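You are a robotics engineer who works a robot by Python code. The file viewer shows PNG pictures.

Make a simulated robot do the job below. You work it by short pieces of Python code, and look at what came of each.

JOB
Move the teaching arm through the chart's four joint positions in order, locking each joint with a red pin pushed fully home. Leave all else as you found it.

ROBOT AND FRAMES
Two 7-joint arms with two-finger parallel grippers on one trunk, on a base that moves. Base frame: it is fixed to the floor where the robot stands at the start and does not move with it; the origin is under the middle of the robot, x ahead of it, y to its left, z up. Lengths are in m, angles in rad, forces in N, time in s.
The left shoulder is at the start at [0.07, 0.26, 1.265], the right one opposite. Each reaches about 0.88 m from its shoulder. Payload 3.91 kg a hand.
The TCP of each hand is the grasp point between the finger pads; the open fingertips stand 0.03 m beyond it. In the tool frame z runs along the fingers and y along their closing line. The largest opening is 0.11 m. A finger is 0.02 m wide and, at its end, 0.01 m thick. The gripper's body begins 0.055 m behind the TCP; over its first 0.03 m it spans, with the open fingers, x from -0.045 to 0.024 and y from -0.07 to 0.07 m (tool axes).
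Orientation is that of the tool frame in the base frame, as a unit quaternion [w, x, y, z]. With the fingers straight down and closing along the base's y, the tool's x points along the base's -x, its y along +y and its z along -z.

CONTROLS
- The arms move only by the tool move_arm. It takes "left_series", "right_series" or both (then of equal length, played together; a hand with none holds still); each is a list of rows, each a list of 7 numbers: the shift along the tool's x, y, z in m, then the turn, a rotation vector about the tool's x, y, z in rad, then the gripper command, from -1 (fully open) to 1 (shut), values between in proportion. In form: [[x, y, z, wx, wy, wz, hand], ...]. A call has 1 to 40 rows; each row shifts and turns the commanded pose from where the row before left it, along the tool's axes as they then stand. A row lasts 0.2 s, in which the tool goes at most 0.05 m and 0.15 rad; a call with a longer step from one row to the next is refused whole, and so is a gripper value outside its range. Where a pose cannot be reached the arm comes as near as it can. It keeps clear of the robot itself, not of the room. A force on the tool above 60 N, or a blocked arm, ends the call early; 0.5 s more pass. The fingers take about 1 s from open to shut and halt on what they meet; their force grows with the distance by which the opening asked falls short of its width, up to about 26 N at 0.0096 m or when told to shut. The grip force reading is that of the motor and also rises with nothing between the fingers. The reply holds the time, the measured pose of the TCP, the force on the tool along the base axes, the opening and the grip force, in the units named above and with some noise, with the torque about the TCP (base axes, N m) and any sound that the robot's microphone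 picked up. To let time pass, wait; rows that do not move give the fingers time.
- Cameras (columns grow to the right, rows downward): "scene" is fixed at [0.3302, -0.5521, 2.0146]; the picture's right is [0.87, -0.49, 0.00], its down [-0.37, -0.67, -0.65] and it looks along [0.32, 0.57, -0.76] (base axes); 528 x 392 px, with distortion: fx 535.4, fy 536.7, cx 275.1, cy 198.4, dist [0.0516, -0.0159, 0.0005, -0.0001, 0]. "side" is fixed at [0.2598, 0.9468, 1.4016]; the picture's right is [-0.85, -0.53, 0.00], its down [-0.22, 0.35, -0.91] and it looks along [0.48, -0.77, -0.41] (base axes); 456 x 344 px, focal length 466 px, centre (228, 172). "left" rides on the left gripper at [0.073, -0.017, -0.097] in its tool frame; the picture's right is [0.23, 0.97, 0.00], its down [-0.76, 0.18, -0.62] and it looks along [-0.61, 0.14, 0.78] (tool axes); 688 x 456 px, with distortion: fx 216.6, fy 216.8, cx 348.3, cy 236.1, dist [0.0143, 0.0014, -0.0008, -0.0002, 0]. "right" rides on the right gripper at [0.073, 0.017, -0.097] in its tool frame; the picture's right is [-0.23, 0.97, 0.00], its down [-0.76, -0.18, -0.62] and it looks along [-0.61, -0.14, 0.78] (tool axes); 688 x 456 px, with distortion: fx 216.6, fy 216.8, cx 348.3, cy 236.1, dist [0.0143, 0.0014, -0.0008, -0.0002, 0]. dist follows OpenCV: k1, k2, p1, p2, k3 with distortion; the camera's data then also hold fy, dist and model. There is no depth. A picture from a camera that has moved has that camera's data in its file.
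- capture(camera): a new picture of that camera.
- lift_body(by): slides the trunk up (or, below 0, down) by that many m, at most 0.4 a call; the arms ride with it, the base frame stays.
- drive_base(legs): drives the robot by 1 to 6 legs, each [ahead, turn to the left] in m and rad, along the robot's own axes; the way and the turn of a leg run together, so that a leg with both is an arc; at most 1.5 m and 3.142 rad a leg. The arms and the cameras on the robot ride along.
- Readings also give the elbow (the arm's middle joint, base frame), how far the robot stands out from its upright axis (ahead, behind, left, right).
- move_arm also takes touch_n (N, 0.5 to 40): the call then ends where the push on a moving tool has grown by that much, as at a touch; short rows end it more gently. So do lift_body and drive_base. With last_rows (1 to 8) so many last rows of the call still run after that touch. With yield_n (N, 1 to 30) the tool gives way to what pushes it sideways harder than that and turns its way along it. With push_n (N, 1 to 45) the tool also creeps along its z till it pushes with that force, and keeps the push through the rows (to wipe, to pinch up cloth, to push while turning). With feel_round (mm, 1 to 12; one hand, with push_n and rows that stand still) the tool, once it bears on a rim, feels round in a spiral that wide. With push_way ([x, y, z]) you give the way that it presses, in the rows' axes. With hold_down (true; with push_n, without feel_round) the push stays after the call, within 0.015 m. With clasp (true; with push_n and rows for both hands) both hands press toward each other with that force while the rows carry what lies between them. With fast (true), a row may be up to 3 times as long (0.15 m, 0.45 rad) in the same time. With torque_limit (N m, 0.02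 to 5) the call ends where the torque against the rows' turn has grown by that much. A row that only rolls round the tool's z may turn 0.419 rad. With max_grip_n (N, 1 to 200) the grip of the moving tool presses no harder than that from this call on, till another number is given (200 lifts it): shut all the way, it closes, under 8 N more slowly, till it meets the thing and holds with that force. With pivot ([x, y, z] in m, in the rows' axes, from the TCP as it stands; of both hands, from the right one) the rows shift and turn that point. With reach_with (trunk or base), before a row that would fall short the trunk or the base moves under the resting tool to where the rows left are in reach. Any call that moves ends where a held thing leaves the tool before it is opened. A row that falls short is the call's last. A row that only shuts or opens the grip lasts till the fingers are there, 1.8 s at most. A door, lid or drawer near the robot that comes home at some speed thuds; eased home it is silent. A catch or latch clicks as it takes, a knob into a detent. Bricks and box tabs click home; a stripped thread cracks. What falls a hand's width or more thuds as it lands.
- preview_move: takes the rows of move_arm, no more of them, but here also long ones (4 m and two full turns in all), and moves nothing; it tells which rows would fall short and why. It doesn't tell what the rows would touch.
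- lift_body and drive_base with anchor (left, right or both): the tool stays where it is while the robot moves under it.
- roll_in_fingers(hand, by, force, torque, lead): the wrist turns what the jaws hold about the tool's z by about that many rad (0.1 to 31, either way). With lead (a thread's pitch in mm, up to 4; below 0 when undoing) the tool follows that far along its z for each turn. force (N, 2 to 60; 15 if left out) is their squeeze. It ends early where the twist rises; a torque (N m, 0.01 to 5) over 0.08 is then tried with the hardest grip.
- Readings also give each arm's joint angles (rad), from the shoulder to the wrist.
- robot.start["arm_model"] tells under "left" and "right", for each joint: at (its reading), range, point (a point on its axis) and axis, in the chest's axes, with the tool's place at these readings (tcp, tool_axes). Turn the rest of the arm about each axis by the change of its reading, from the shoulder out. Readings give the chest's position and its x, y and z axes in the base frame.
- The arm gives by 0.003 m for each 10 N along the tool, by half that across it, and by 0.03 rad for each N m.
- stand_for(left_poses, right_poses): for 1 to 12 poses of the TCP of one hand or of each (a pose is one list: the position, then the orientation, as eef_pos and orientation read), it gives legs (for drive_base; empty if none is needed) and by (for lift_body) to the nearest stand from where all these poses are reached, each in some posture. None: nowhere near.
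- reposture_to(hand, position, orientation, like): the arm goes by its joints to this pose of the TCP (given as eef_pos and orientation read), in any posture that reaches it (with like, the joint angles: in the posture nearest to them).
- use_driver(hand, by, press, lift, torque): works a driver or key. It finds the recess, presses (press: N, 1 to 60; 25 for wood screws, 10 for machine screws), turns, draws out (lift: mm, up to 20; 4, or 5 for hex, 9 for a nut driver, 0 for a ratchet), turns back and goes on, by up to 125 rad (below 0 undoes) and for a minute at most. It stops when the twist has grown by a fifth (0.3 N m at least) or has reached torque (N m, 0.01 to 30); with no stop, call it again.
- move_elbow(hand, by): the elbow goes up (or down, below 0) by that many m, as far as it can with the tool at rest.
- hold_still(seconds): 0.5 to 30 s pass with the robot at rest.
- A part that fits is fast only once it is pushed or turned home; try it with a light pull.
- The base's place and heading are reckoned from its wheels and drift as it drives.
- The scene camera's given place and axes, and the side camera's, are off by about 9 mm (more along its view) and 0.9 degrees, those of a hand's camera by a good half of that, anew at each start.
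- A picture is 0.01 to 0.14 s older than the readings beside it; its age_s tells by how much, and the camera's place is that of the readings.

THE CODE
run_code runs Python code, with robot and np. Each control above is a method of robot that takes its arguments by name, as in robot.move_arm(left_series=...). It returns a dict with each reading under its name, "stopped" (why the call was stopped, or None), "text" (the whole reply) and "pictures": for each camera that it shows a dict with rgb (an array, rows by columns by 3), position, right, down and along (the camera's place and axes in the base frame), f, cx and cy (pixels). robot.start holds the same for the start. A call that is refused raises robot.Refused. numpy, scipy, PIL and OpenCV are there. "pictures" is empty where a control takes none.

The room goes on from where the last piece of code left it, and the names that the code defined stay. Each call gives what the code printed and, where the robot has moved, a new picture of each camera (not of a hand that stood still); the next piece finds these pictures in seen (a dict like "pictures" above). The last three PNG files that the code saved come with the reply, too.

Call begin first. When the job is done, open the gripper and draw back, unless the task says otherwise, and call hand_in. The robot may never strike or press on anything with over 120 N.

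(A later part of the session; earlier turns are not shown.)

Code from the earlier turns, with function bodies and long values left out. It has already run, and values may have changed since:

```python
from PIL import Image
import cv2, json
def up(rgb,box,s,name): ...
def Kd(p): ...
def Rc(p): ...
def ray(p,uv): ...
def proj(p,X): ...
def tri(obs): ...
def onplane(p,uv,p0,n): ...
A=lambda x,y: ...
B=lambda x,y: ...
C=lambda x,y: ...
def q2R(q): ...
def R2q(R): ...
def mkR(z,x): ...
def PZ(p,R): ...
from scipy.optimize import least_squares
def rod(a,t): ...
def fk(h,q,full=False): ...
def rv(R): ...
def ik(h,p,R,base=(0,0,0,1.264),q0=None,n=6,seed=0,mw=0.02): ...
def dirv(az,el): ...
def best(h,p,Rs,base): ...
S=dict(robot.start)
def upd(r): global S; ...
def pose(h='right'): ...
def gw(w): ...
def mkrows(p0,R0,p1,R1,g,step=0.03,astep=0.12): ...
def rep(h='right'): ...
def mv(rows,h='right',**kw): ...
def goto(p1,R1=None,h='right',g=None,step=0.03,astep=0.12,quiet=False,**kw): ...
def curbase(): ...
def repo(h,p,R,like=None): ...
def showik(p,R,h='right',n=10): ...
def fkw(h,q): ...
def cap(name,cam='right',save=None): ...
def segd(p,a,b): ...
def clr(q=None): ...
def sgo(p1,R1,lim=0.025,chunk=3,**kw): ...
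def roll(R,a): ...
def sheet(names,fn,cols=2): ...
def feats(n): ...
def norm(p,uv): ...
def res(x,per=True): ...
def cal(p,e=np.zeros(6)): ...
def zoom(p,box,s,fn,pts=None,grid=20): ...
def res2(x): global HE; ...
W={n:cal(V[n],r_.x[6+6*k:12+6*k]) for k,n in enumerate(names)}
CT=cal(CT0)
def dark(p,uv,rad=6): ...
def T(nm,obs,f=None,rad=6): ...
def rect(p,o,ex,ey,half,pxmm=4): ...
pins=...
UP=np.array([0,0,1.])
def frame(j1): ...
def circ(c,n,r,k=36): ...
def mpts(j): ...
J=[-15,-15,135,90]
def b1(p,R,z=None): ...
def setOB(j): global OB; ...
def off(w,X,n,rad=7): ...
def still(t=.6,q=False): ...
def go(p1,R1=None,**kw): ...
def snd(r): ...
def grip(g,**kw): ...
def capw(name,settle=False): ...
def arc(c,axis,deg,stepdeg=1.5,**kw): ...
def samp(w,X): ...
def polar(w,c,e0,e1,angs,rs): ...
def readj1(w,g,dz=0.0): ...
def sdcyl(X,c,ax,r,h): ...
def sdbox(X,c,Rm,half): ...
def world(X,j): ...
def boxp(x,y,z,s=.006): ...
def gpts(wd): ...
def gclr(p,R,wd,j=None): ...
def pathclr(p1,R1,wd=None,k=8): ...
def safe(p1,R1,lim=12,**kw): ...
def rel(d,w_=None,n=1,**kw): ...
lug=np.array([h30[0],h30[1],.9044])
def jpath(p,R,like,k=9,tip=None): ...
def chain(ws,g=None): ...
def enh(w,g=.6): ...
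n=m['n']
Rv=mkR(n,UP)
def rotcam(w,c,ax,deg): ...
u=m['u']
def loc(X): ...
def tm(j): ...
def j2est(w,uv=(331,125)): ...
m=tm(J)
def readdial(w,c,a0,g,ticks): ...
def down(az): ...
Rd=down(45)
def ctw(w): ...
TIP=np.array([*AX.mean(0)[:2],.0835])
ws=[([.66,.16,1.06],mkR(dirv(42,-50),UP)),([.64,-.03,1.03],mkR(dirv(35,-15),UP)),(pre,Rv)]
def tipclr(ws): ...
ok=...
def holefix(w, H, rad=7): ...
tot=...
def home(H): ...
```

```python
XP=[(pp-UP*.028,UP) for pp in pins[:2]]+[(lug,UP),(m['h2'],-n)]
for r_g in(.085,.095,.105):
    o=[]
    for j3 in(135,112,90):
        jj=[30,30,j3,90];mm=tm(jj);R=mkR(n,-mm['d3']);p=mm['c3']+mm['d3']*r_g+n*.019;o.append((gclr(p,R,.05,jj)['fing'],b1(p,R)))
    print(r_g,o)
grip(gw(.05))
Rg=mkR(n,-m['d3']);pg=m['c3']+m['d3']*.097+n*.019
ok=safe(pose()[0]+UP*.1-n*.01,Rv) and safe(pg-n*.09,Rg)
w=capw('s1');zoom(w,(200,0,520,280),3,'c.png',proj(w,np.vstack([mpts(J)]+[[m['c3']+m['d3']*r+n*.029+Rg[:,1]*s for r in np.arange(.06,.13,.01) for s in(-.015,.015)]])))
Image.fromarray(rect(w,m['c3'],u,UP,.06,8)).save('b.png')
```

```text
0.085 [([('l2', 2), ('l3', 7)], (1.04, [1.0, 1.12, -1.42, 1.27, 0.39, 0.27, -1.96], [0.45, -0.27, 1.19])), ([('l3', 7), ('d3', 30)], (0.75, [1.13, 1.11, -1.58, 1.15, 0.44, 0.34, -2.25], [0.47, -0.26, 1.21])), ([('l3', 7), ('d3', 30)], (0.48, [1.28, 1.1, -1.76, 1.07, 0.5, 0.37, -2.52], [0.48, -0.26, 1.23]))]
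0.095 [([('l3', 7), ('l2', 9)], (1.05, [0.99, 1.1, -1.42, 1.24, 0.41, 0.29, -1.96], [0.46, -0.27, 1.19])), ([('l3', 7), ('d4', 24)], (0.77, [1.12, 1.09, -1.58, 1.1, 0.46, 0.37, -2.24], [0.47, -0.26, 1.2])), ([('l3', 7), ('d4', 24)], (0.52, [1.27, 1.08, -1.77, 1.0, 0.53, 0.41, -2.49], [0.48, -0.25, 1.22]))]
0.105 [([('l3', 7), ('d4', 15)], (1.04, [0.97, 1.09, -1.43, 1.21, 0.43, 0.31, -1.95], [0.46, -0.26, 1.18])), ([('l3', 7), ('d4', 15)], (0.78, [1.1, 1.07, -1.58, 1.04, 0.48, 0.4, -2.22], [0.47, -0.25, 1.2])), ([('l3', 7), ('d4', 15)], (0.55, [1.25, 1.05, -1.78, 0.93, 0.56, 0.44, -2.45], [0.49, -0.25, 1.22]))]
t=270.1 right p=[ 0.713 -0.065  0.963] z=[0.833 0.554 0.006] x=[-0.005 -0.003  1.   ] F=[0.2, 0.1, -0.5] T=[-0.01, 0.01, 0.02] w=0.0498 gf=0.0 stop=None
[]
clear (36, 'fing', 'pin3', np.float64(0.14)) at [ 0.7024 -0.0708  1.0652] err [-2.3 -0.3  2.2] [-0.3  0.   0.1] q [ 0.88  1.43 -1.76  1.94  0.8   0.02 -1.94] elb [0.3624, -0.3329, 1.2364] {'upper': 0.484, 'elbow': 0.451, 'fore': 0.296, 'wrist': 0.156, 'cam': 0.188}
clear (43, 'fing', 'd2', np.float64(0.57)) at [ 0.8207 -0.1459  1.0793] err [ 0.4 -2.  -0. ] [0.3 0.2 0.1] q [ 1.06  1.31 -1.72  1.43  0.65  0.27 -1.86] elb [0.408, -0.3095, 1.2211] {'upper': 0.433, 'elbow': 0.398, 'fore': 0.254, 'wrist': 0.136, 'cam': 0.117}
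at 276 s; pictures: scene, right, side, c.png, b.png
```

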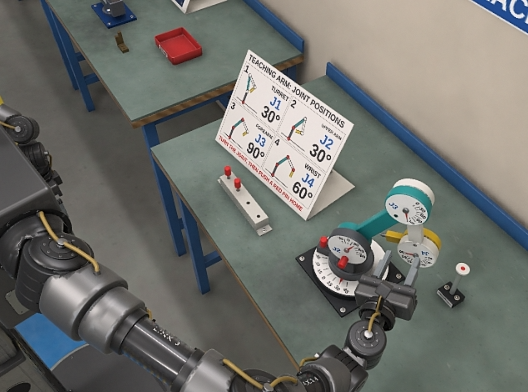

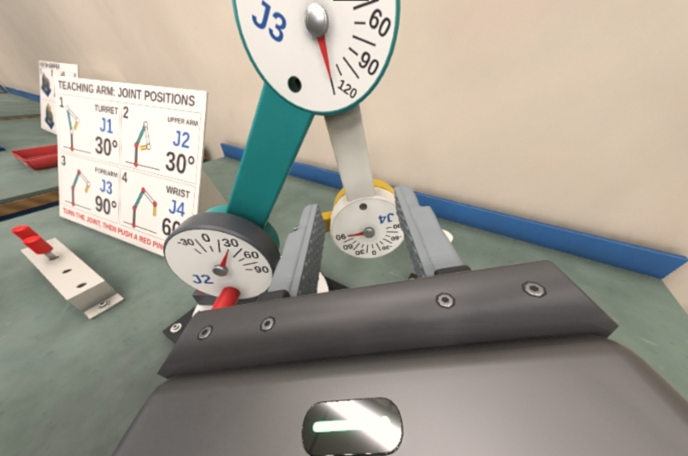

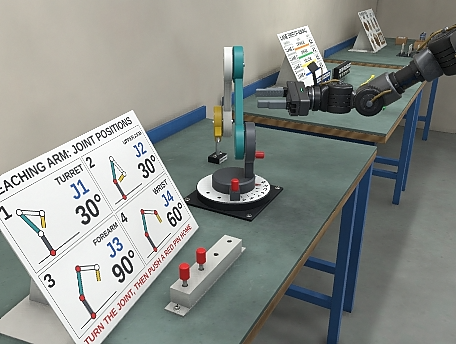

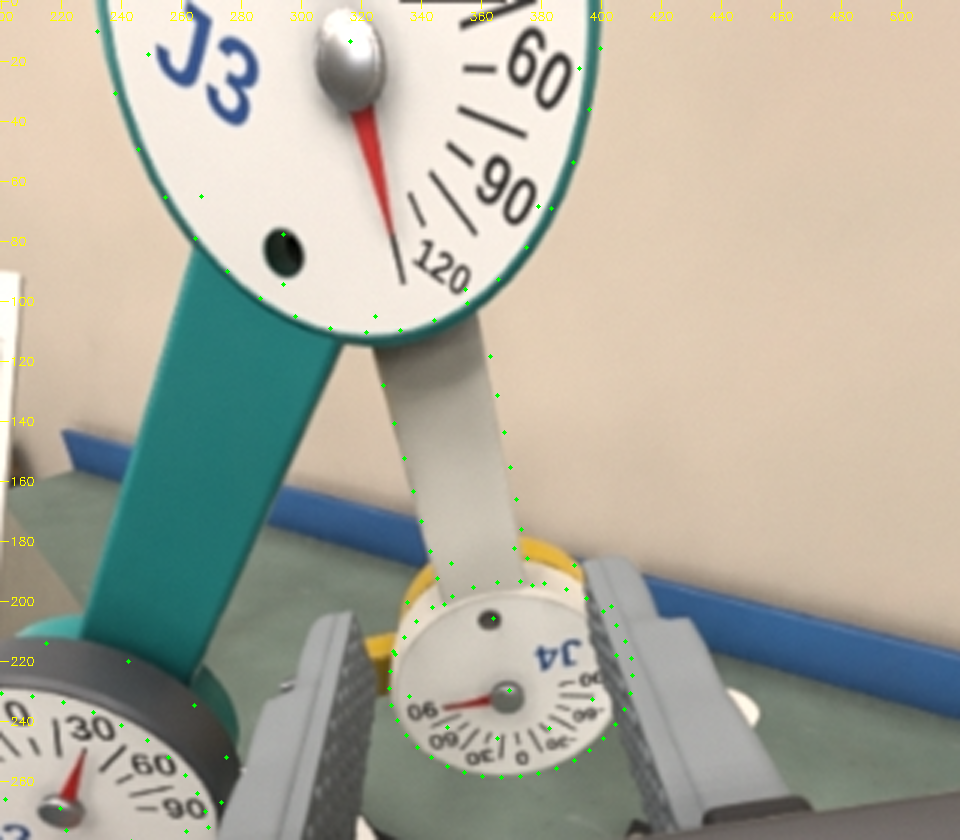

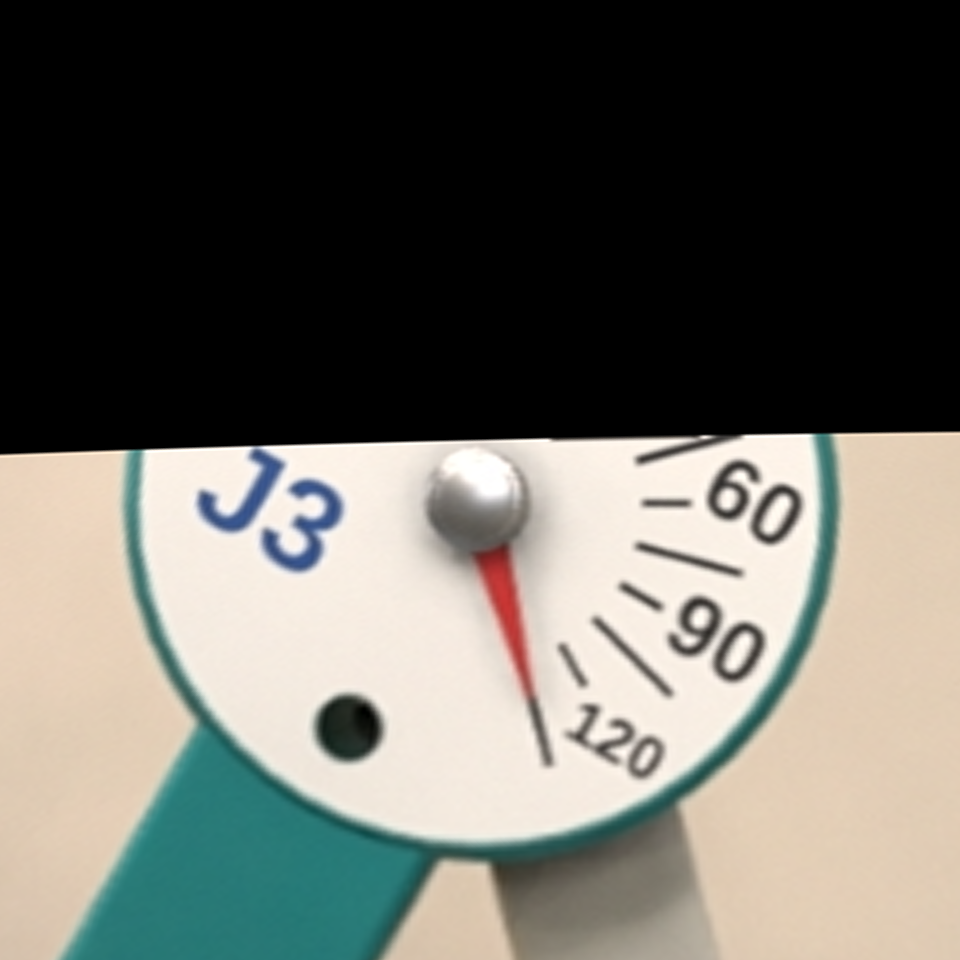

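```python
rel(Rg@[-.001,-.001,.09],n=12,touch_n=4)
w=capw('s2')
zoom(w,(260,0,460,280),3.5,'c.png',proj(CT,np.array([[x,s,.01] for x in np.arange(-.03,.04,.01) for s in(-.014,.014)])))
```

```text
rel: p=[ 0.8961 -0.093   1.0764] F0=[0.2, -0.5, -0.7] F=[0.6, -0.2, -0.3] T=[0.0, -0.02, -0.01] w=0.0498 stop=None []
at 280 s; pictures: scene, right, side, c.png
```

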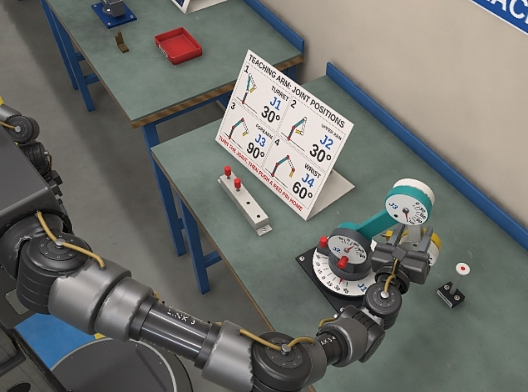

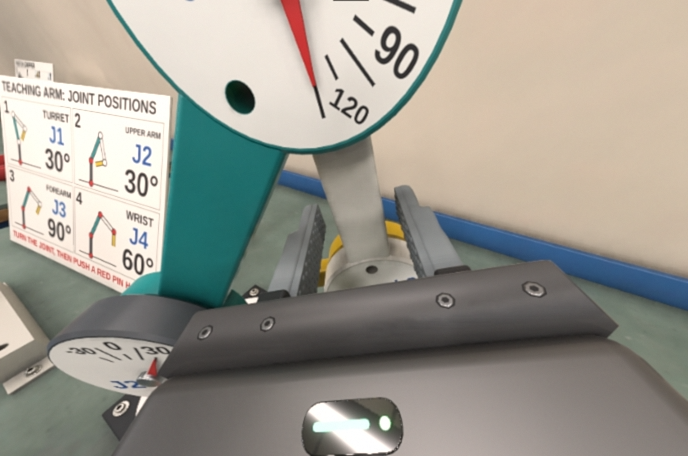

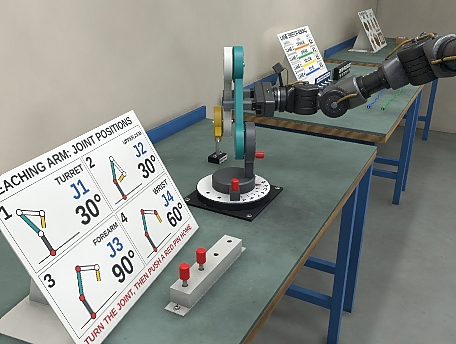

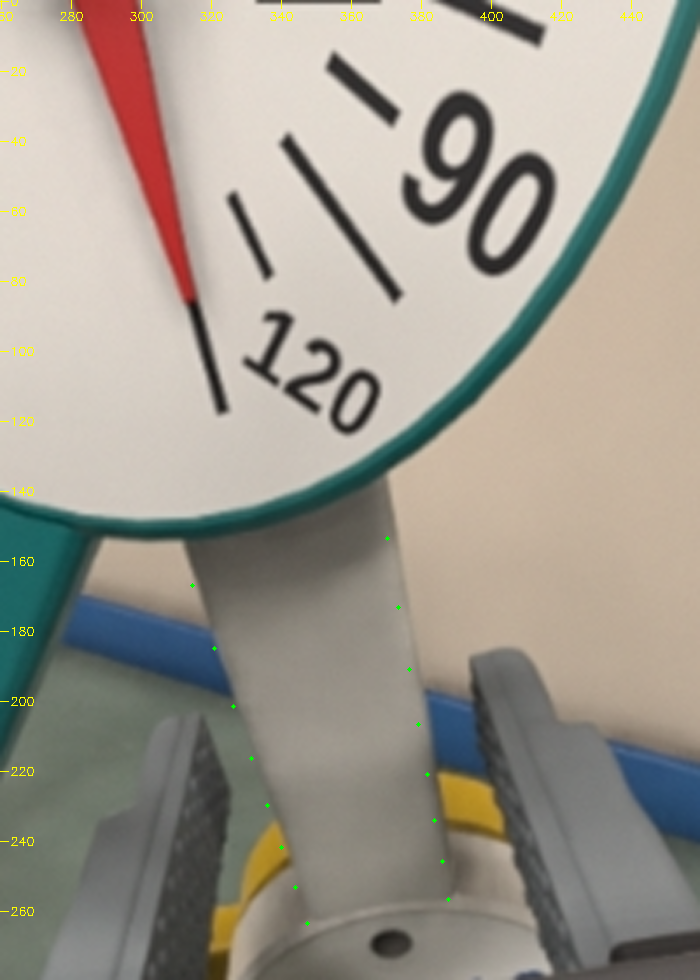

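```python
rel(Rg[:,1]*.0008)
grip(gw(.036));grip(1)
w=capw('s3')
def readpos(w,c,a0,g,ticks,rt=(.0225,.025),rp=(.018,.024)):
    e0=u*np.sin(np.radians(a0))+UP*np.cos(np.radians(a0));e1=np.cross(n,e0)
    an=np.arange(g-38,g+38,.05);im=polar(w,c,e0,e1,an,np.linspace(*rp,8)).mean(0)
    red=im[:,0]-im[:,1];red-=np.median(red);red=np.clip(red-.3*red.max(),0,None);pa=(red*an).sum()/red.sum()
    im=polar(w,c,e0,e1,an,np.linspace(*rt,6)).mean(0);tk=[]
    for t in ticks:
        if 7<abs(t-g)<33:
            s=np.abs(an-t-(pa-g))<6;d=np.percentile(im[s,1],75)-im[s,1];d=np.clip(d-.3*d.max(),0,None);tk.append((t,(d*an[s]).sum()/d.sum()))
    tk=np.array(tk);co=np.polyfit(tk[:,1],tk[:,0],2 if len(tk)>3 else 1)
    return round(float(np.polyval(co,pa)),2),round(float(pa),2),tk.round(2).tolist()
def dialc(w,k):
    H=m['h'+k];uv=proj(w,H)[0];d=dark(w,uv,26);d=dark(w,d,26);return m['c'+k]+onplane(w,d,H,n)-H
c3=dialc(w,'3');print((c3-m['c3'])*1000)
TK3=range(0,136,15)
print(readpos(w,c3,30,135,TK3))
Rt=Rc(w)@Rc(CT).T;pt=w['position']-Rt@CT['position'];c3t=Rt.T@(c3-pt);print(c3t)
def arct(ct_,deg,stepdeg=1.5):
    p,R=pose();return arc(p+R@ct_,R@NT,deg,stepdeg)
NT=Rt.T@n;print(NT)
RREF=pose()[1];tot=0
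for d in[3,6,9,9,9,6]:
    r=arct(c3t,-d);tot+=d;J[2]=135-tot;setOB(J)
    if r['stopped'] or np.linalg.norm(S['right_force'])>25: break
w=capw('s4');zoom(w,(200,0,460,170),4,'c.png')
```

```text
rel: p=[ 0.8958 -0.0946  1.0766] F0=[0.3, 0.1, -0.2] F=[-0.2, 0.1, -0.4] T=[0.0, -0.03, -0.02] w=0.0498 stop=None []
t=282.2 right p=[ 0.8963 -0.0934  1.0769] z=[ 0.832  0.555 -0.001] x=[-0.138  0.209  0.968] F=[-0.5, 0.3, 0.0] T=[0.01, 0.0, 0.02] w=0.0355 gf=0.0 stop=None
[]
t=283.3 right p=[ 0.8964 -0.0934  1.0769] z=[ 0.831  0.557 -0.   ] x=[-0.14   0.21   0.968] F=[-0.5, 0.4, 0.4] T=[-0.02, -0.02, -0.04] w=0.03 gf=25.7 stop=None
[]
[ 0.3339 -0.5007 -2.0782]
(135.43, 135.28, [[105.0, 105.16], [120.0, 120.01]])
[ 0.0973 -0.0006 -0.0193]
[0.0006 0.0029 1.    ]
ang=-2.63 p=[ 0.8976 -0.0971  1.0787] F=[-1.1  2.1 -0.2] T=[0.37 0.2  0.07] tau=0.64 w=0.03 stop=None [] [ 1.12  1.09 -1.67  1.19  0.55  0.28 -1.88] 0.028
ang=-8.73 p=[ 0.9035 -0.1057  1.0813] F=[-2.5  1.9 -1.7] T=[ 0.26  0.12 -0.01] tau=0.62 w=0.03 stop=None [] [ 1.13  1.08 -1.69  1.14  0.55  0.31 -1.96] 0.028
ang=-17.38 p=[ 0.9101 -0.1167  1.0881] F=[-0.4  2.8 -1.1] T=[ 0.36  0.2  -0.05] tau=0.68 w=0.03 stop=None [] [ 1.16  1.08 -1.71  1.09  0.56  0.35 -2.07] 0.028
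ang=-26.50 p=[ 0.9172 -0.1279  1.0983] F=[-1.3  2.3 -2.8] T=[ 0.19  0.08 -0.03] tau=0.57 w=0.03 stop=None [] [ 1.2   1.07 -1.74  1.04  0.56  0.37 -2.19] 0.027
ang=-35.33 p=[ 0.9253 -0.1357  1.1085] F=[ 0.5  0.6 -2.6] T=[ 0.13  0.44 -0.01] tau=0.56 w=0.03 stop=None [] [ 1.23  1.07 -1.78  1.    0.57  0.4  -2.31] 0.028
ang=-41.31 p=[ 0.9269 -0.1412  1.117 ] F=[ 0.3  0.6 -4. ] T=[0.17 0.17 0.  ] tau=0.57 w=0.03 stop=None [] [ 1.26  1.06 -1.8   0.98  0.57  0.41 -2.39] 0.028
at 294 s; pictures: scene, right, side, c.png
```

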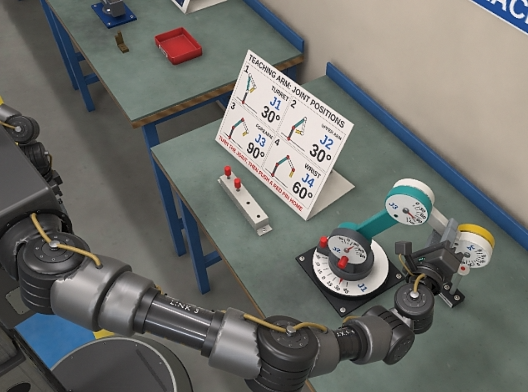

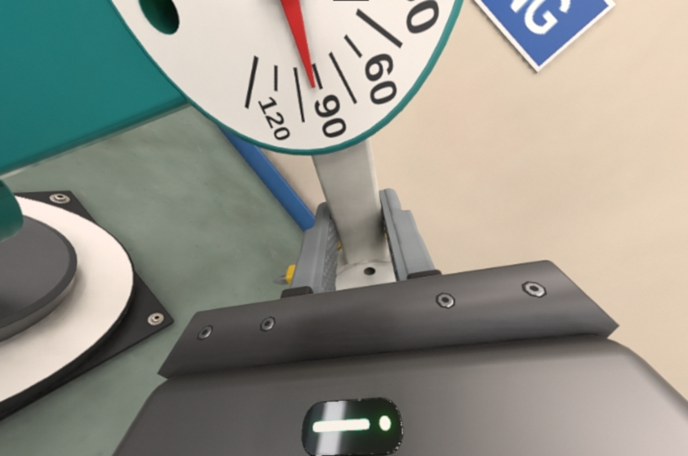

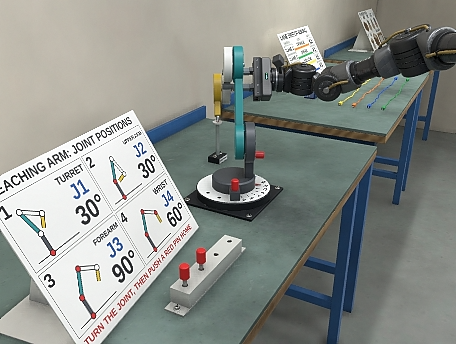

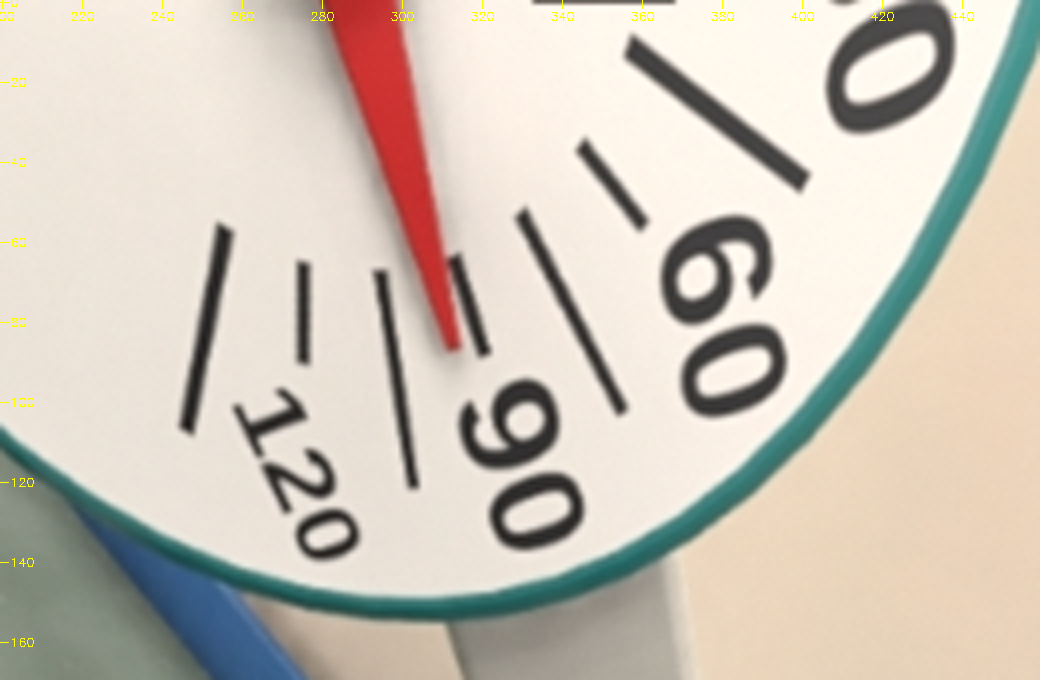

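```python
def rd3(g):
    w=dict(W['s3']);w['rgb']=capw('s4')['rgb'];return readpos(w,c3,30+135-g,g,TK3,rp=(.018,.0215) if g>91.5 else (.018,.024))
a=rd3(95);print(a)
for i in range(6):
    e=a[0]-90.4
    if e<.15: break
    arct(c3t,-(e-.7 if e>1.5 else e),1.0);a=rd3(91 if e>1.5 else 90.4);print(a)
zoom(W['s4'],(200,0,460,170),4,'c.png')
```

```text
(93.73, 92.32, [[75.0, 73.7], [105.0, 103.43], [120.0, 118.59]])
ang=-44.18 p=[ 0.9287 -0.1427  1.1204] F=[-0.4  2.2 -2.9] T=[ 0.29  0.2  -0.12] tau=0.70 w=0.03 stop=None [] [ 1.28  1.06 -1.82  0.97  0.57  0.41 -2.43] 0.028
(91.38, 88.38, [[60.0, 57.67], [75.0, 72.26], [105.0, 101.99], [120.0, 117.24]])
ang=-44.88 p=[ 0.9309 -0.1439  1.1229] F=[-0.4  0.4 -2.5] T=[ 0.3   0.31 -0.02] tau=0.66 w=0.03 stop=None [] [ 1.28  1.06 -1.82  0.97  0.57  0.42 -2.44] 0.028
(90.62, 87.74, [[60.0, 57.77], [75.0, 72.35], [105.0, 102.11], [120.0, 117.34]])
ang=-45.35 p=[ 0.93   -0.1434  1.1225] F=[-0.1  0.7 -3.7] T=[0.28 0.17 0.02] tau=0.67 w=0.03 stop=None [] [ 1.3   1.06 -1.87  0.96  0.61  0.41 -2.42] 0.028
(90.15, 87.82, [[60.0, 58.32], [75.0, 72.88], [105.0, 102.69], [120.0, 117.88]])
at 298 s; pictures: scene, right, side, c.png
```

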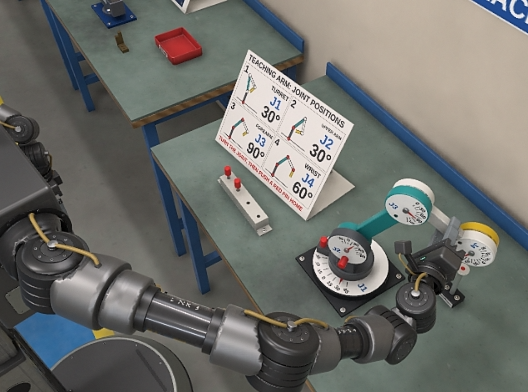

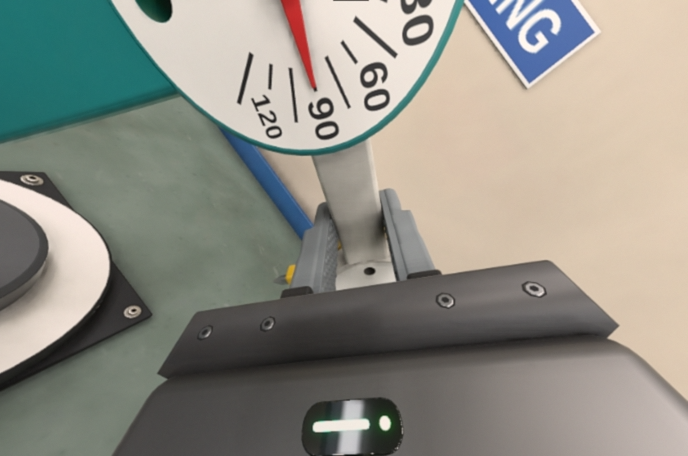

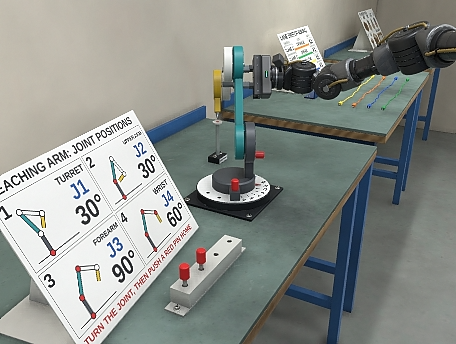

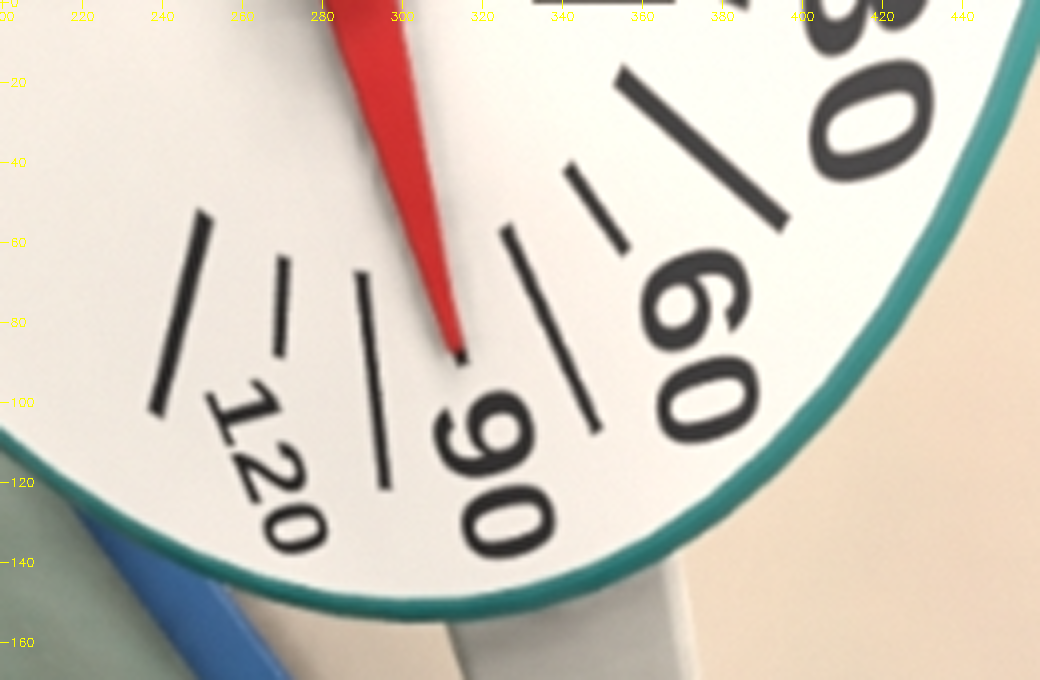

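```python
arct(c3t,.6)
grip(gw(.05));print(rd3(90))
J[2]=90;setOB(J);m=tm(J)
rel(-n*.085,n=9,touch_n=5)
ok=safe(m['h3']-n*.10,Rv)
w=capw('s5');X=holefix(w,m['h3'],8);c3=dialc(w,'3') if 0 else m['c3']
d=dark(w,dark(w,proj(w,m['h3'])[0],8),8);H3=onplane(w,d,m['h3'],n);print((H3-m['h3'])*1000)
Image.fromarray(rect(w,m['c3'],u,UP,.06,8)).save('b.png')
```

```text
ang=-45.36 p=[ 0.93   -0.1434  1.1225] F=[ 1.7 -0.6 -0.3] T=[0.02 0.04 0.  ] tau=-0.00 w=0.03 stop=None [] [ 1.3   1.06 -1.87  0.96  0.61  0.41 -2.41] 0.028
t=299.7 right p=[ 0.9281 -0.1424  1.1224] z=[0.831 0.557 0.001] x=[-0.482  0.719  0.501] F=[0.1, 0.3, 0.3] T=[0.05, -0.01, -0.02] w=0.05 gf=0.0 stop=None
[]
(89.96, 85.93, [[60.0, 57.66], [75.0, 71.7], [105.0, 100.54], [120.0, 115.46]])
rel: p=[ 0.8589 -0.1908  1.1213] F0=[0.8, 0.3, 0.5] F=[0.4, 0.0, -0.5] T=[0.01, 0.03, -0.02] w=0.05 stop=None []
clear (48, 'fing', 'd3', np.float64(0.29)) at [ 0.7723 -0.1256  1.1458] err [-1.1  0.2  0.5] [ 0.2  0.1 -0.2] q [ 1.25  1.5  -1.78  1.77  0.51  0.13 -1.69] elb [0.3566, -0.337, 1.2662] {'upper': 0.493, 'elbow': 0.462, 'fore': 0.29, 'wrist': 0.148, 'cam': 0.154}
model uv [356.5 169.6] seen [356.2 171.2] tool [-0.0029  0.0005  0.1005] tilt [-0.12 -0.22]
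[-0.3376  0.5062 -1.4906]
at 308 s; pictures: scene, right, side, b.png
```

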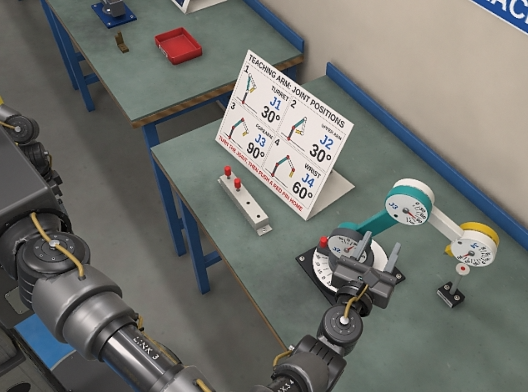

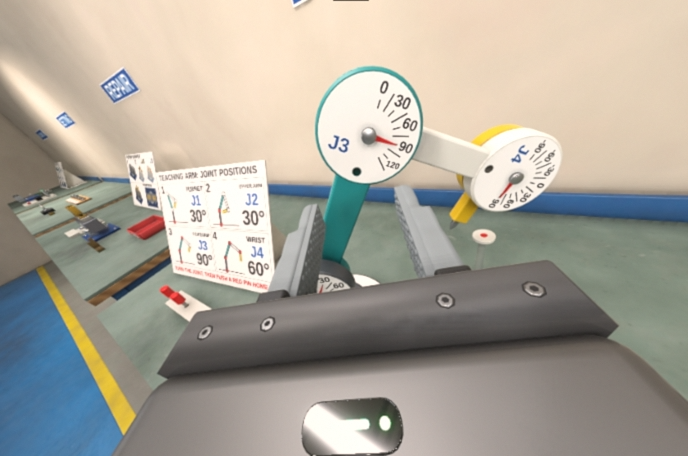

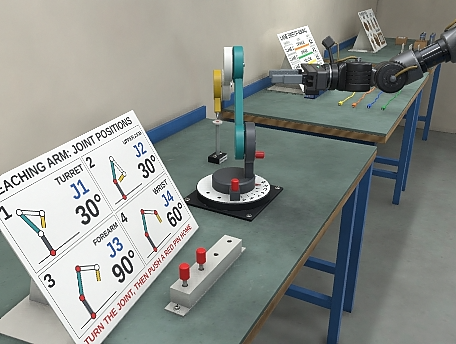

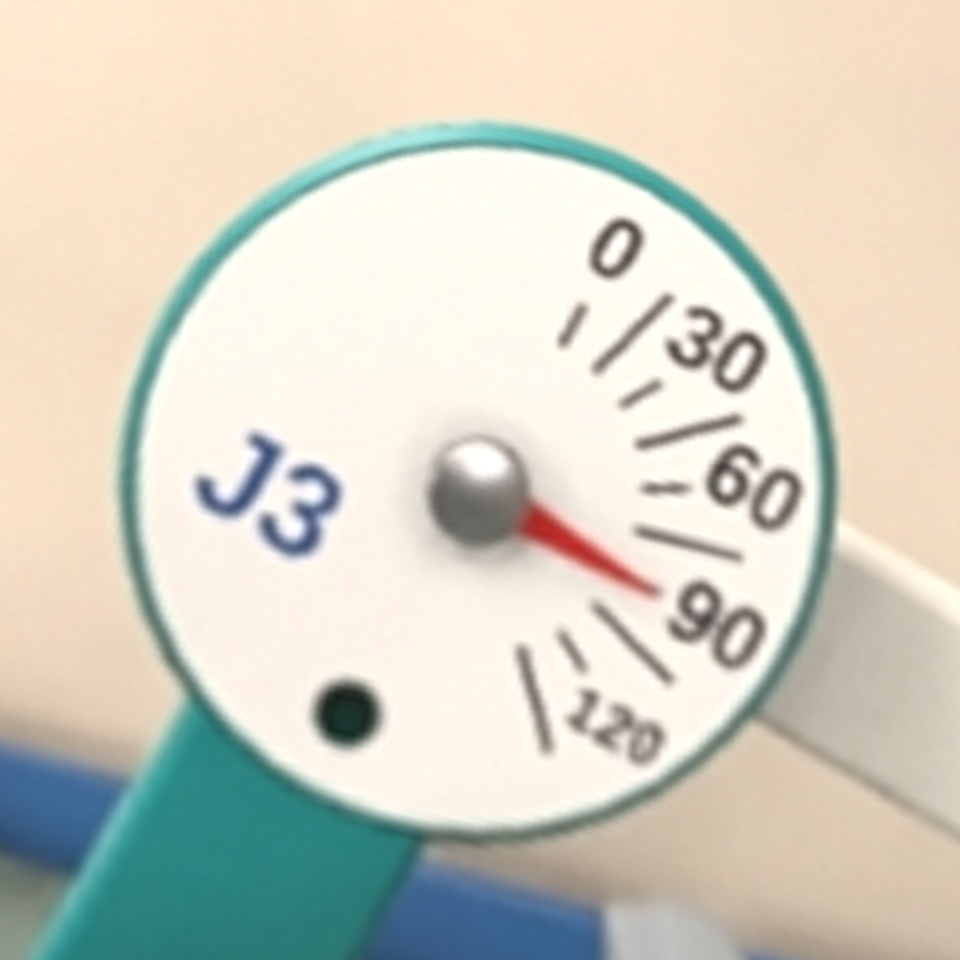

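```python
grip(gw(.045))
ws=[([.67,-.04,1.08],mkR(dirv(35,-15),UP)),([.68,.15,1.03],mkR(dirv(42,-45),UP)),(pins[1]+UP*.07,Rd)]
print(robot.preview_move(right_series=chain(ws+[(pins[1]+UP*.012,Rd)]))['text'])
ok=True
for p,R in ws: ok=ok and safe(p,R,chunk=2)
def headfix(w,D):
    # fit the head's silhouette (a cylinder along the tool's z) to the red blob
    uv0=proj(CT,[0,0,D+.012])[0];im=w['rgb'].astype(float);red=(im[...,0]-im[...,1:].max(2))
    nlab,lab,st,ce=cv2.connectedComponentsWithStats((red>40).astype(np.uint8));k=min((i for i in range(1,nlab) if st[i,4]>100),key=lambda i:np.linalg.norm(ce[i]-uv0))
    def cen(xy):
        pts=np.vstack([proj(CT,circ(np.array([*xy,z]),UP,r_,48)) for z,r_ in[(D,.007),(D+.002,.009),(D+.023,.009),(D+.025,.007)]]).astype(np.float32)
        M_=cv2.moments(cv2.convexHull(pts));return np.array([M_['m10'],M_['m01']])/M_['m00']
    r=least_squares(lambda x:cen(x/1000)-ce[k],[0.1,0.1],diff_step=None,jac=lambda x:np.array([(cen((x+e)/1000)-cen(x/1000))/.5 for e in np.eye(2)*.5]).T);return r.x/1000
print(headfix(W['r1'],.993-.9243),headfix(W['r2'],.012))
if ok:
    w=capw('t1');p,R=pose();X=headfix(w,p[2]-.9243);print(X)
    rel(R@[X[0],X[1],0]+UP*(.9243+.012-p[2]),n=8,touch_n=4)
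    w=capw('t2');print(headfix(w,.012));zoom(w,(310,180,410,270),10,'a.png',np.vstack([proj(CT,circ(np.array([0,0,.013]),UP,.009,16)),proj(CT,circ(np.array([0,0,.038]),UP,.009,16)),proj(CT,[0,0,.012])]),grid=10)
```

```text
t=309.1 right p=[ 0.7727 -0.1256  1.1457] z=[0.834 0.551 0.003] x=[-0.    -0.004  1.   ] F=[1.1, 0.4, 0.1] T=[-0.01, 0.0, 0.02] w=0.0447 gf=0.0 stop=None
[]
every row is in reach
clear (75, 'fing', 'l2', np.float64(0.14)) at [ 0.6695 -0.0403  1.0799] err [-0.5 -0.3 -0.1] [-0.1 -0.1  0.2] q [ 1.15  1.56 -1.81  2.2   0.35 -0.21 -1.91] elb [0.3303, -0.3446, 1.2718] {'upper': 0.513, 'elbow': 0.487, 'fore': 0.316, 'wrist': 0.18, 'cam': 0.19}
clear (53, 'fing', 'd2', np.float64(0.43)) at [0.6826 0.1498 1.0295] err [ 2.6 -0.2 -0.5] [-0.1 -0.4 -0.2] q [ 1.57  0.93 -1.85  2.17 -0.62 -0.6  -1.16] elb [0.532, -0.2111, 1.2794] {'upper': 0.293, 'elbow': 0.258, 'fore': 0.212, 'wrist': 0.136, 'cam': 0.16}
clear (42, 'fing', 'pin1', np.float64(1.0)) at [0.683  0.3624 0.9972] err [-3.4  1.   2.9] [0.3 0.1 0.4] q [ 1.68 -0.08 -1.96  1.11 -1.25  0.27 -0.94] elb [0.5791, 0.1543, 1.3246] {'upper': 0.302, 'elbow': 0.267, 'fore': 0.302, 'wrist': 0.291, 'cam': 0.342}
[-0.0035 -0.0021] [ 0.0013 -0.0009]
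[-0.0006  0.0036]
rel: p=[0.6866 0.3584 0.9358] F0=[-0.2, -0.8, 0.4] F=[0.4, -0.4, -0.1] T=[-0.04, 0.0, 0.02] w=0.0447 stop=None []
[ 0.0008 -0.0025]
at 328 s; pictures: scene, right, side, a.png
```

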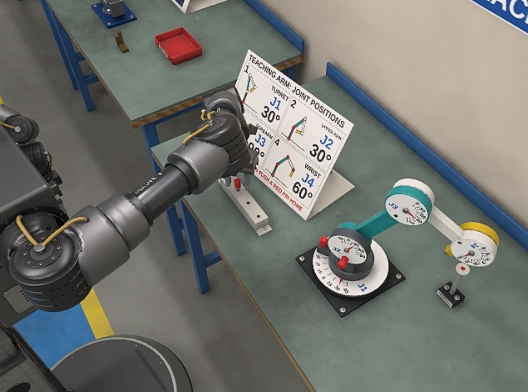

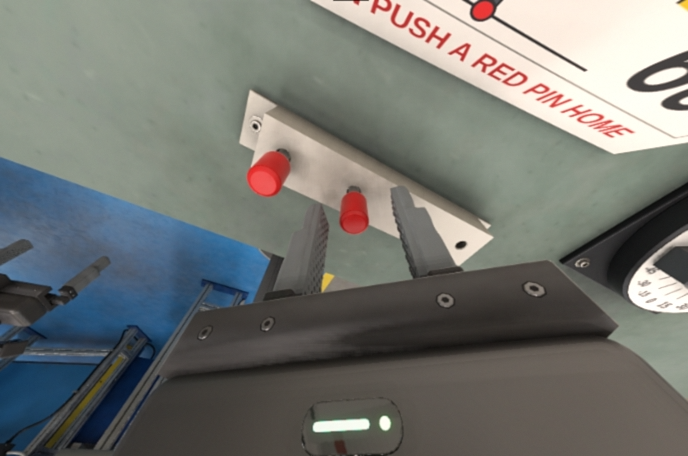

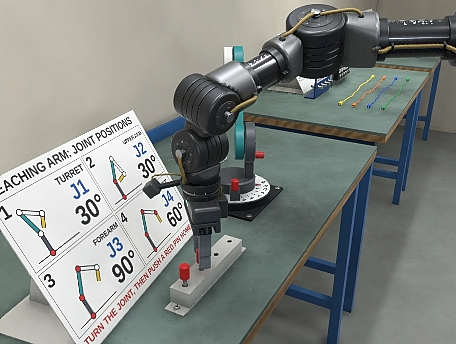

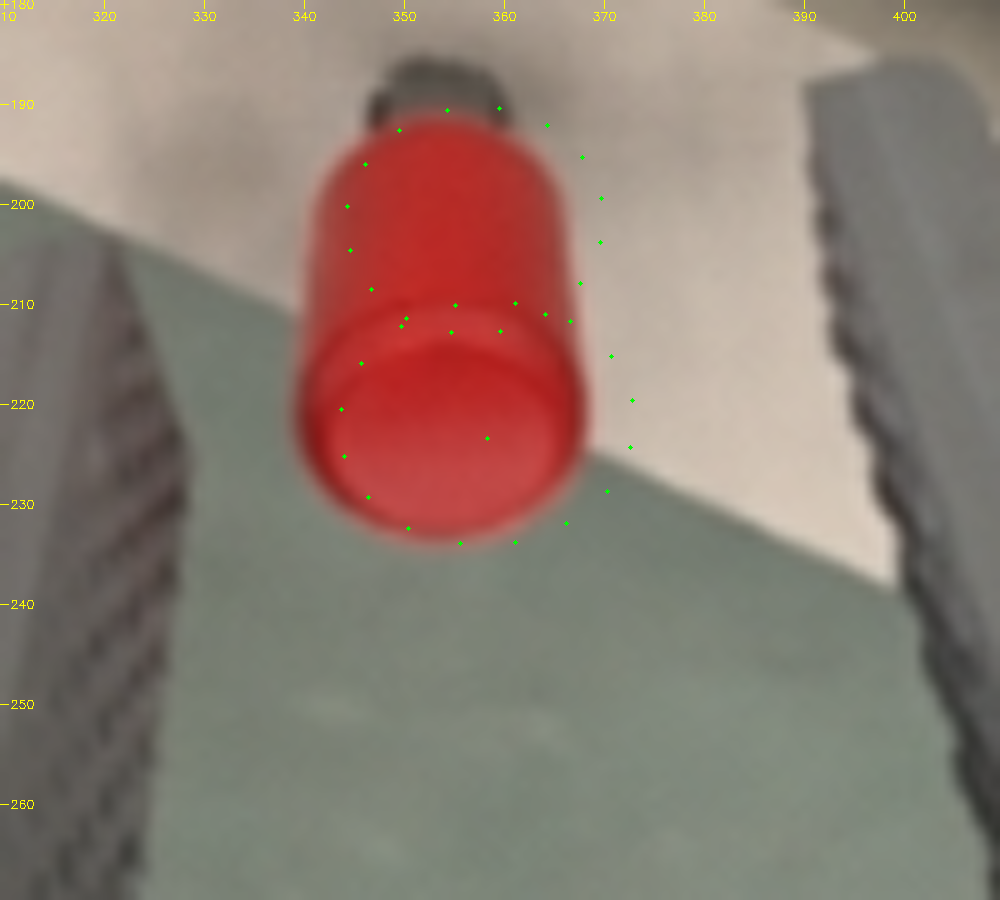

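```python
def pull(tag):
    p,R=pose();X=headfix(capw('tmp'),.012);rel(R@[X[0],X[1],0]);print(headfix(capw('tmp'),.012))
    grip(gw(.024));grip(1)
    if not .015<S['right_grip_width']<.019: print('BAD GRIP');return
    rel(UP*.024,n=6,touch_n=10);ims=[];zs=[]
    for i in range(4):
        w=capw(f'{tag}_{i}');ims.append(zoom(w,(330,155,385,205),10,None,grid=5));zs.append(pose()[0][2]-.885-.006*i)
        if i<3: rel(UP*.006,n=2,touch_n=10)
    Image.fromarray(np.vstack([np.hstack(ims[:2]),np.hstack(ims[2:])])).save('a.png');print('D0',np.mean(zs))
pull('t3')
```

```text
rel: p=[0.6856 0.3602 0.9355] F0=[0.4, 0.2, 0.5] F=[-0.4, -1.4, -0.3] T=[-0.01, 0.01, 0.04] w=0.0447 stop=None []
[ 0.0002 -0.0003]
t=329.6 right p=[0.6857 0.3605 0.9353] z=[-0.     0.006 -1.   ] x=[0.702 0.712 0.004] F=[0.2, 0.4, 0.5] T=[0.0, -0.02, 0.02] w=0.0238 gf=0.0 stop=None
[]
t=330.7 right p=[0.6857 0.3608 0.9352] z=[-0.002  0.006 -1.   ] x=[0.702 0.712 0.002] F=[0.4, -0.7, 0.0] T=[0.0, 0.01, 0.0] w=0.0167 gf=25.9 stop=None
[]
rel: p=[0.6857 0.3602 0.9588] F0=[0.7, 0.1, -0.7] F=[0.5, -0.2, -0.1] T=[-0.01, -0.01, 0.02] w=0.0167 stop=None []
rel: p=[0.6857 0.3588 0.9653] F0=[-1.2, 0.2, -0.8] F=[0.1, 0.3, -0.7] T=[0.01, 0.02, -0.01] w=0.0167 stop=None []
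rel: p=[0.6853 0.3604 0.972 ] F0=[-0.7, 0.2, -0.9] F=[0.3, -0.5, -0.4] T=[0.01, -0.02, -0.01] w=0.0167 stop=None []
rel: p=[0.6851 0.3601 0.977 ] F0=[0.1, 0.1, -0.3] F=[-0.5, 0.3, 0.1] T=[-0.02, 0.01, 0.0] w=0.0167 stop=None []
D0 0.07427499999999998
at 337 s; pictures: scene, right, side, a.png
```

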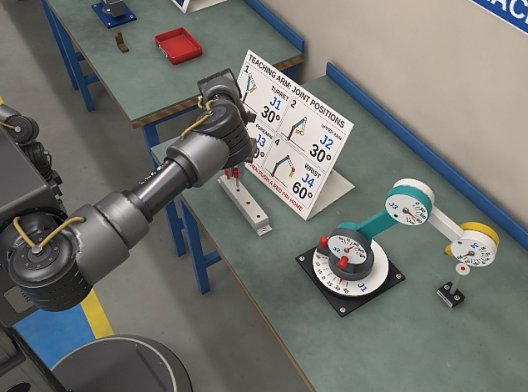

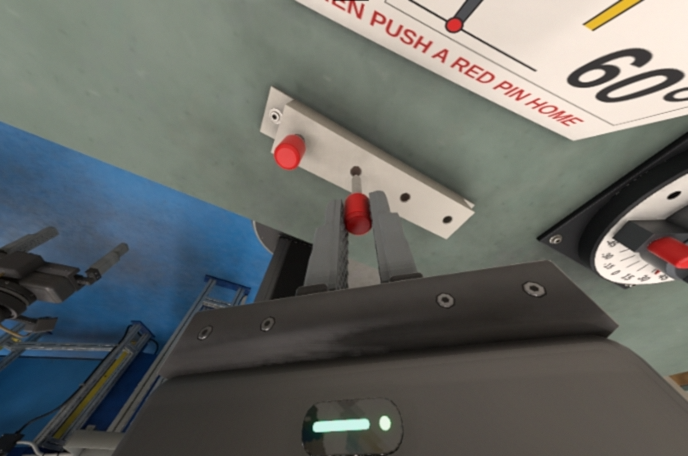

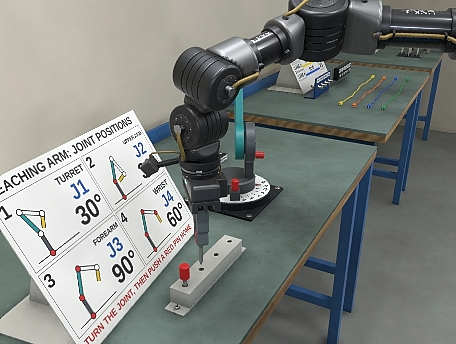

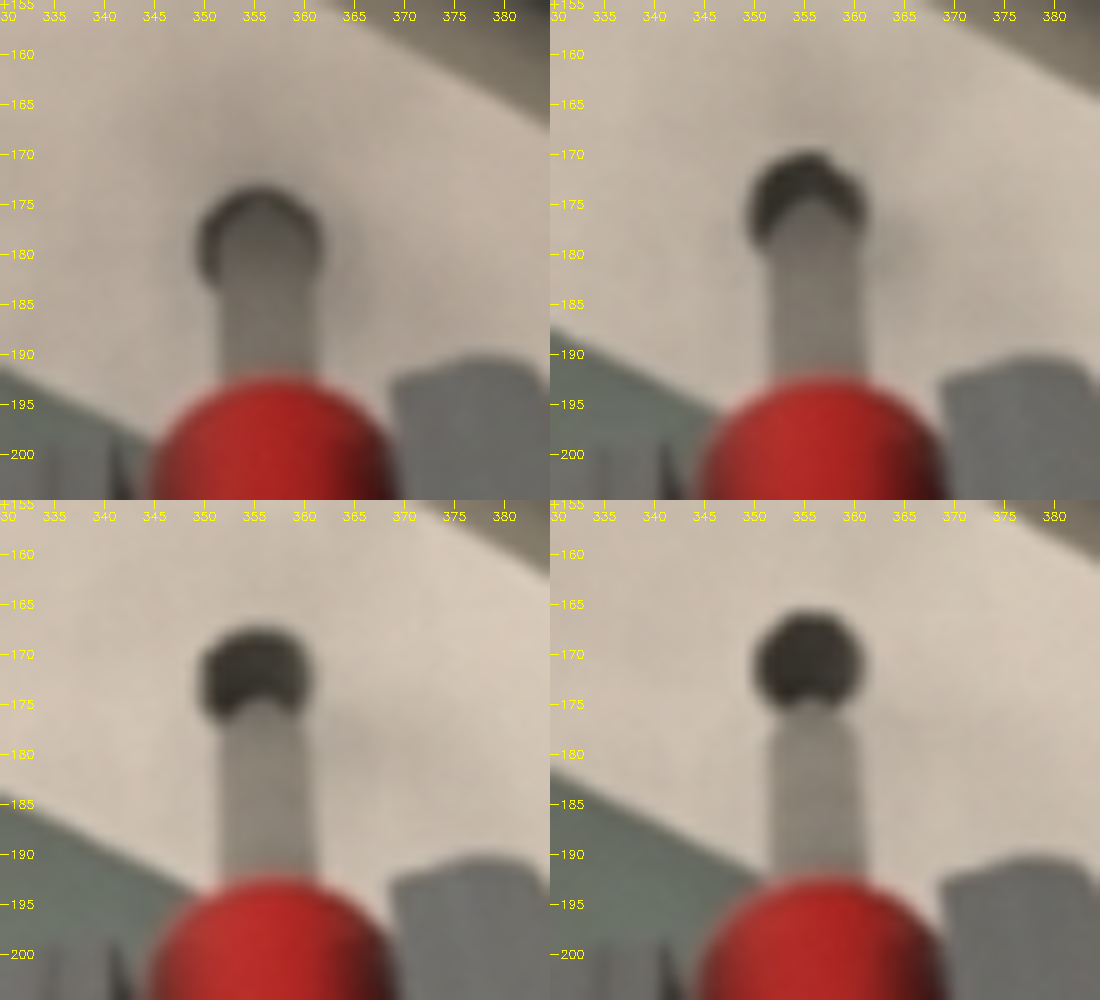

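```python
tA=onplane(CT,(355.3,172),[0,0,.0835],[0,0,1]);tB=onplane(CT,(355.8,174.4),[0,0,.082],[0,0,1]);print(tA,tB)
TIP0=np.array([.002,.0002,.0835]);TIP=TIP0+tB-tA;print(TIP)
XP=[(pins[0]-UP*.028,UP),(lug,UP),(m['h2'],-n)]
rel(UP*.05,n=3)
pre=H3-n*.04-Rv@TIP
ws=[([.66,.16,1.06],mkR(dirv(42,-50),UP)),([.65,-.04,1.08],mkR(dirv(35,-15),UP)),(pre,Rv)]
pv=robot.preview_move(right_series=chain(ws+[(pre+n*.085,Rv)]))['text'];tc=tipclr(ws);print(pv,tc)
ok='every row' in pv and min(t[1] for t in tc)>25
for p,R in ws: ok=ok and safe(p,R,chunk=2)
if ok:
    w=capw('t5');X=holefix(w,H3,7)
    rel(Rv@(X-TIP-[0,0,.015]),n=5,touch_n=3)
    w=capw('t6');X=holefix(w,H3,6)
    zoom(w,(310,110,410,210),9,'a.png',proj(CT,np.array([[TIP[0],TIP[1],X[2]]])),grid=10)
    zoom(cap('s1','side'),(210,40,300,110),10,'b.png')
```

```text
[0.0033 0.0006 0.0835] [0.0017 0.0007 0.082 ]
[0.0004 0.0003 0.082 ]
rel: p=[0.685  0.3616 1.027 ] F0=[0.5, 0.1, -0.8] F=[0.3, 1.4, -0.1] T=[0.03, 0.03, 0.01] w=0.0167 stop=None []
every row is in reach [('pin0', 50), ('d2', 56), ('l2', 39)]
clear (95, 'fing', 'pin0', np.float64(0.14)) at [0.6592 0.1546 1.062 ] err [-0.8 -5.4  2. ] [ 0.1  0.1 -0.3] q [ 1.72  0.86 -1.9   2.25 -0.82 -0.55 -0.89] elb [0.5423, -0.1869, 1.3283] {'upper': 0.291, 'elbow': 0.256, 'fore': 0.24, 'wrist': 0.173, 'cam': 0.194}
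clear (85, 'fing', 'd2', np.float64(0.71)) at [ 0.6478 -0.0366  1.0795] err [-2.2  3.4 -0.5] [-0.1 -0.1 -0. ] q [ 1.15  1.58 -1.89  2.26  0.43 -0.22 -1.97] elb [0.3245, -0.3485, 1.2762] {'upper': 0.518, 'elbow': 0.495, 'fore': 0.332, 'wrist': 0.196, 'cam': 0.21}
clear (91, 'fing', 'l2', np.float64(1.0)) at [ 0.7548 -0.1379  1.1441] err [ 0.2 -0.6  0.7] [-0.  -0.2  0.4] q [ 1.19  1.53 -1.77  1.78  0.55  0.17 -1.7 ] elb [0.3427, -0.3396, 1.2756] {'upper': 0.505, 'elbow': 0.476, 'fore': 0.31, 'wrist': 0.168, 'cam': 0.173}
model uv [353.9 161.5] seen [354.8 160.5] tool [-0.0002  0.0003  0.1215] tilt [-0.1   0.29]
rel: p=[ 0.7766 -0.123   1.1443] F0=[0.6, 0.0, -0.3] F=[-0.1, -0.2, 0.5] T=[-0.02, 0.0, 0.0] w=0.0167 stop=None []
model uv [355.2 168.5] seen [355.7 169.4] tool [0.0003 0.0007 0.0969] tilt [-0.03  0.33]
at 355 s; pictures: scene, right, side, a.png, b.png
```

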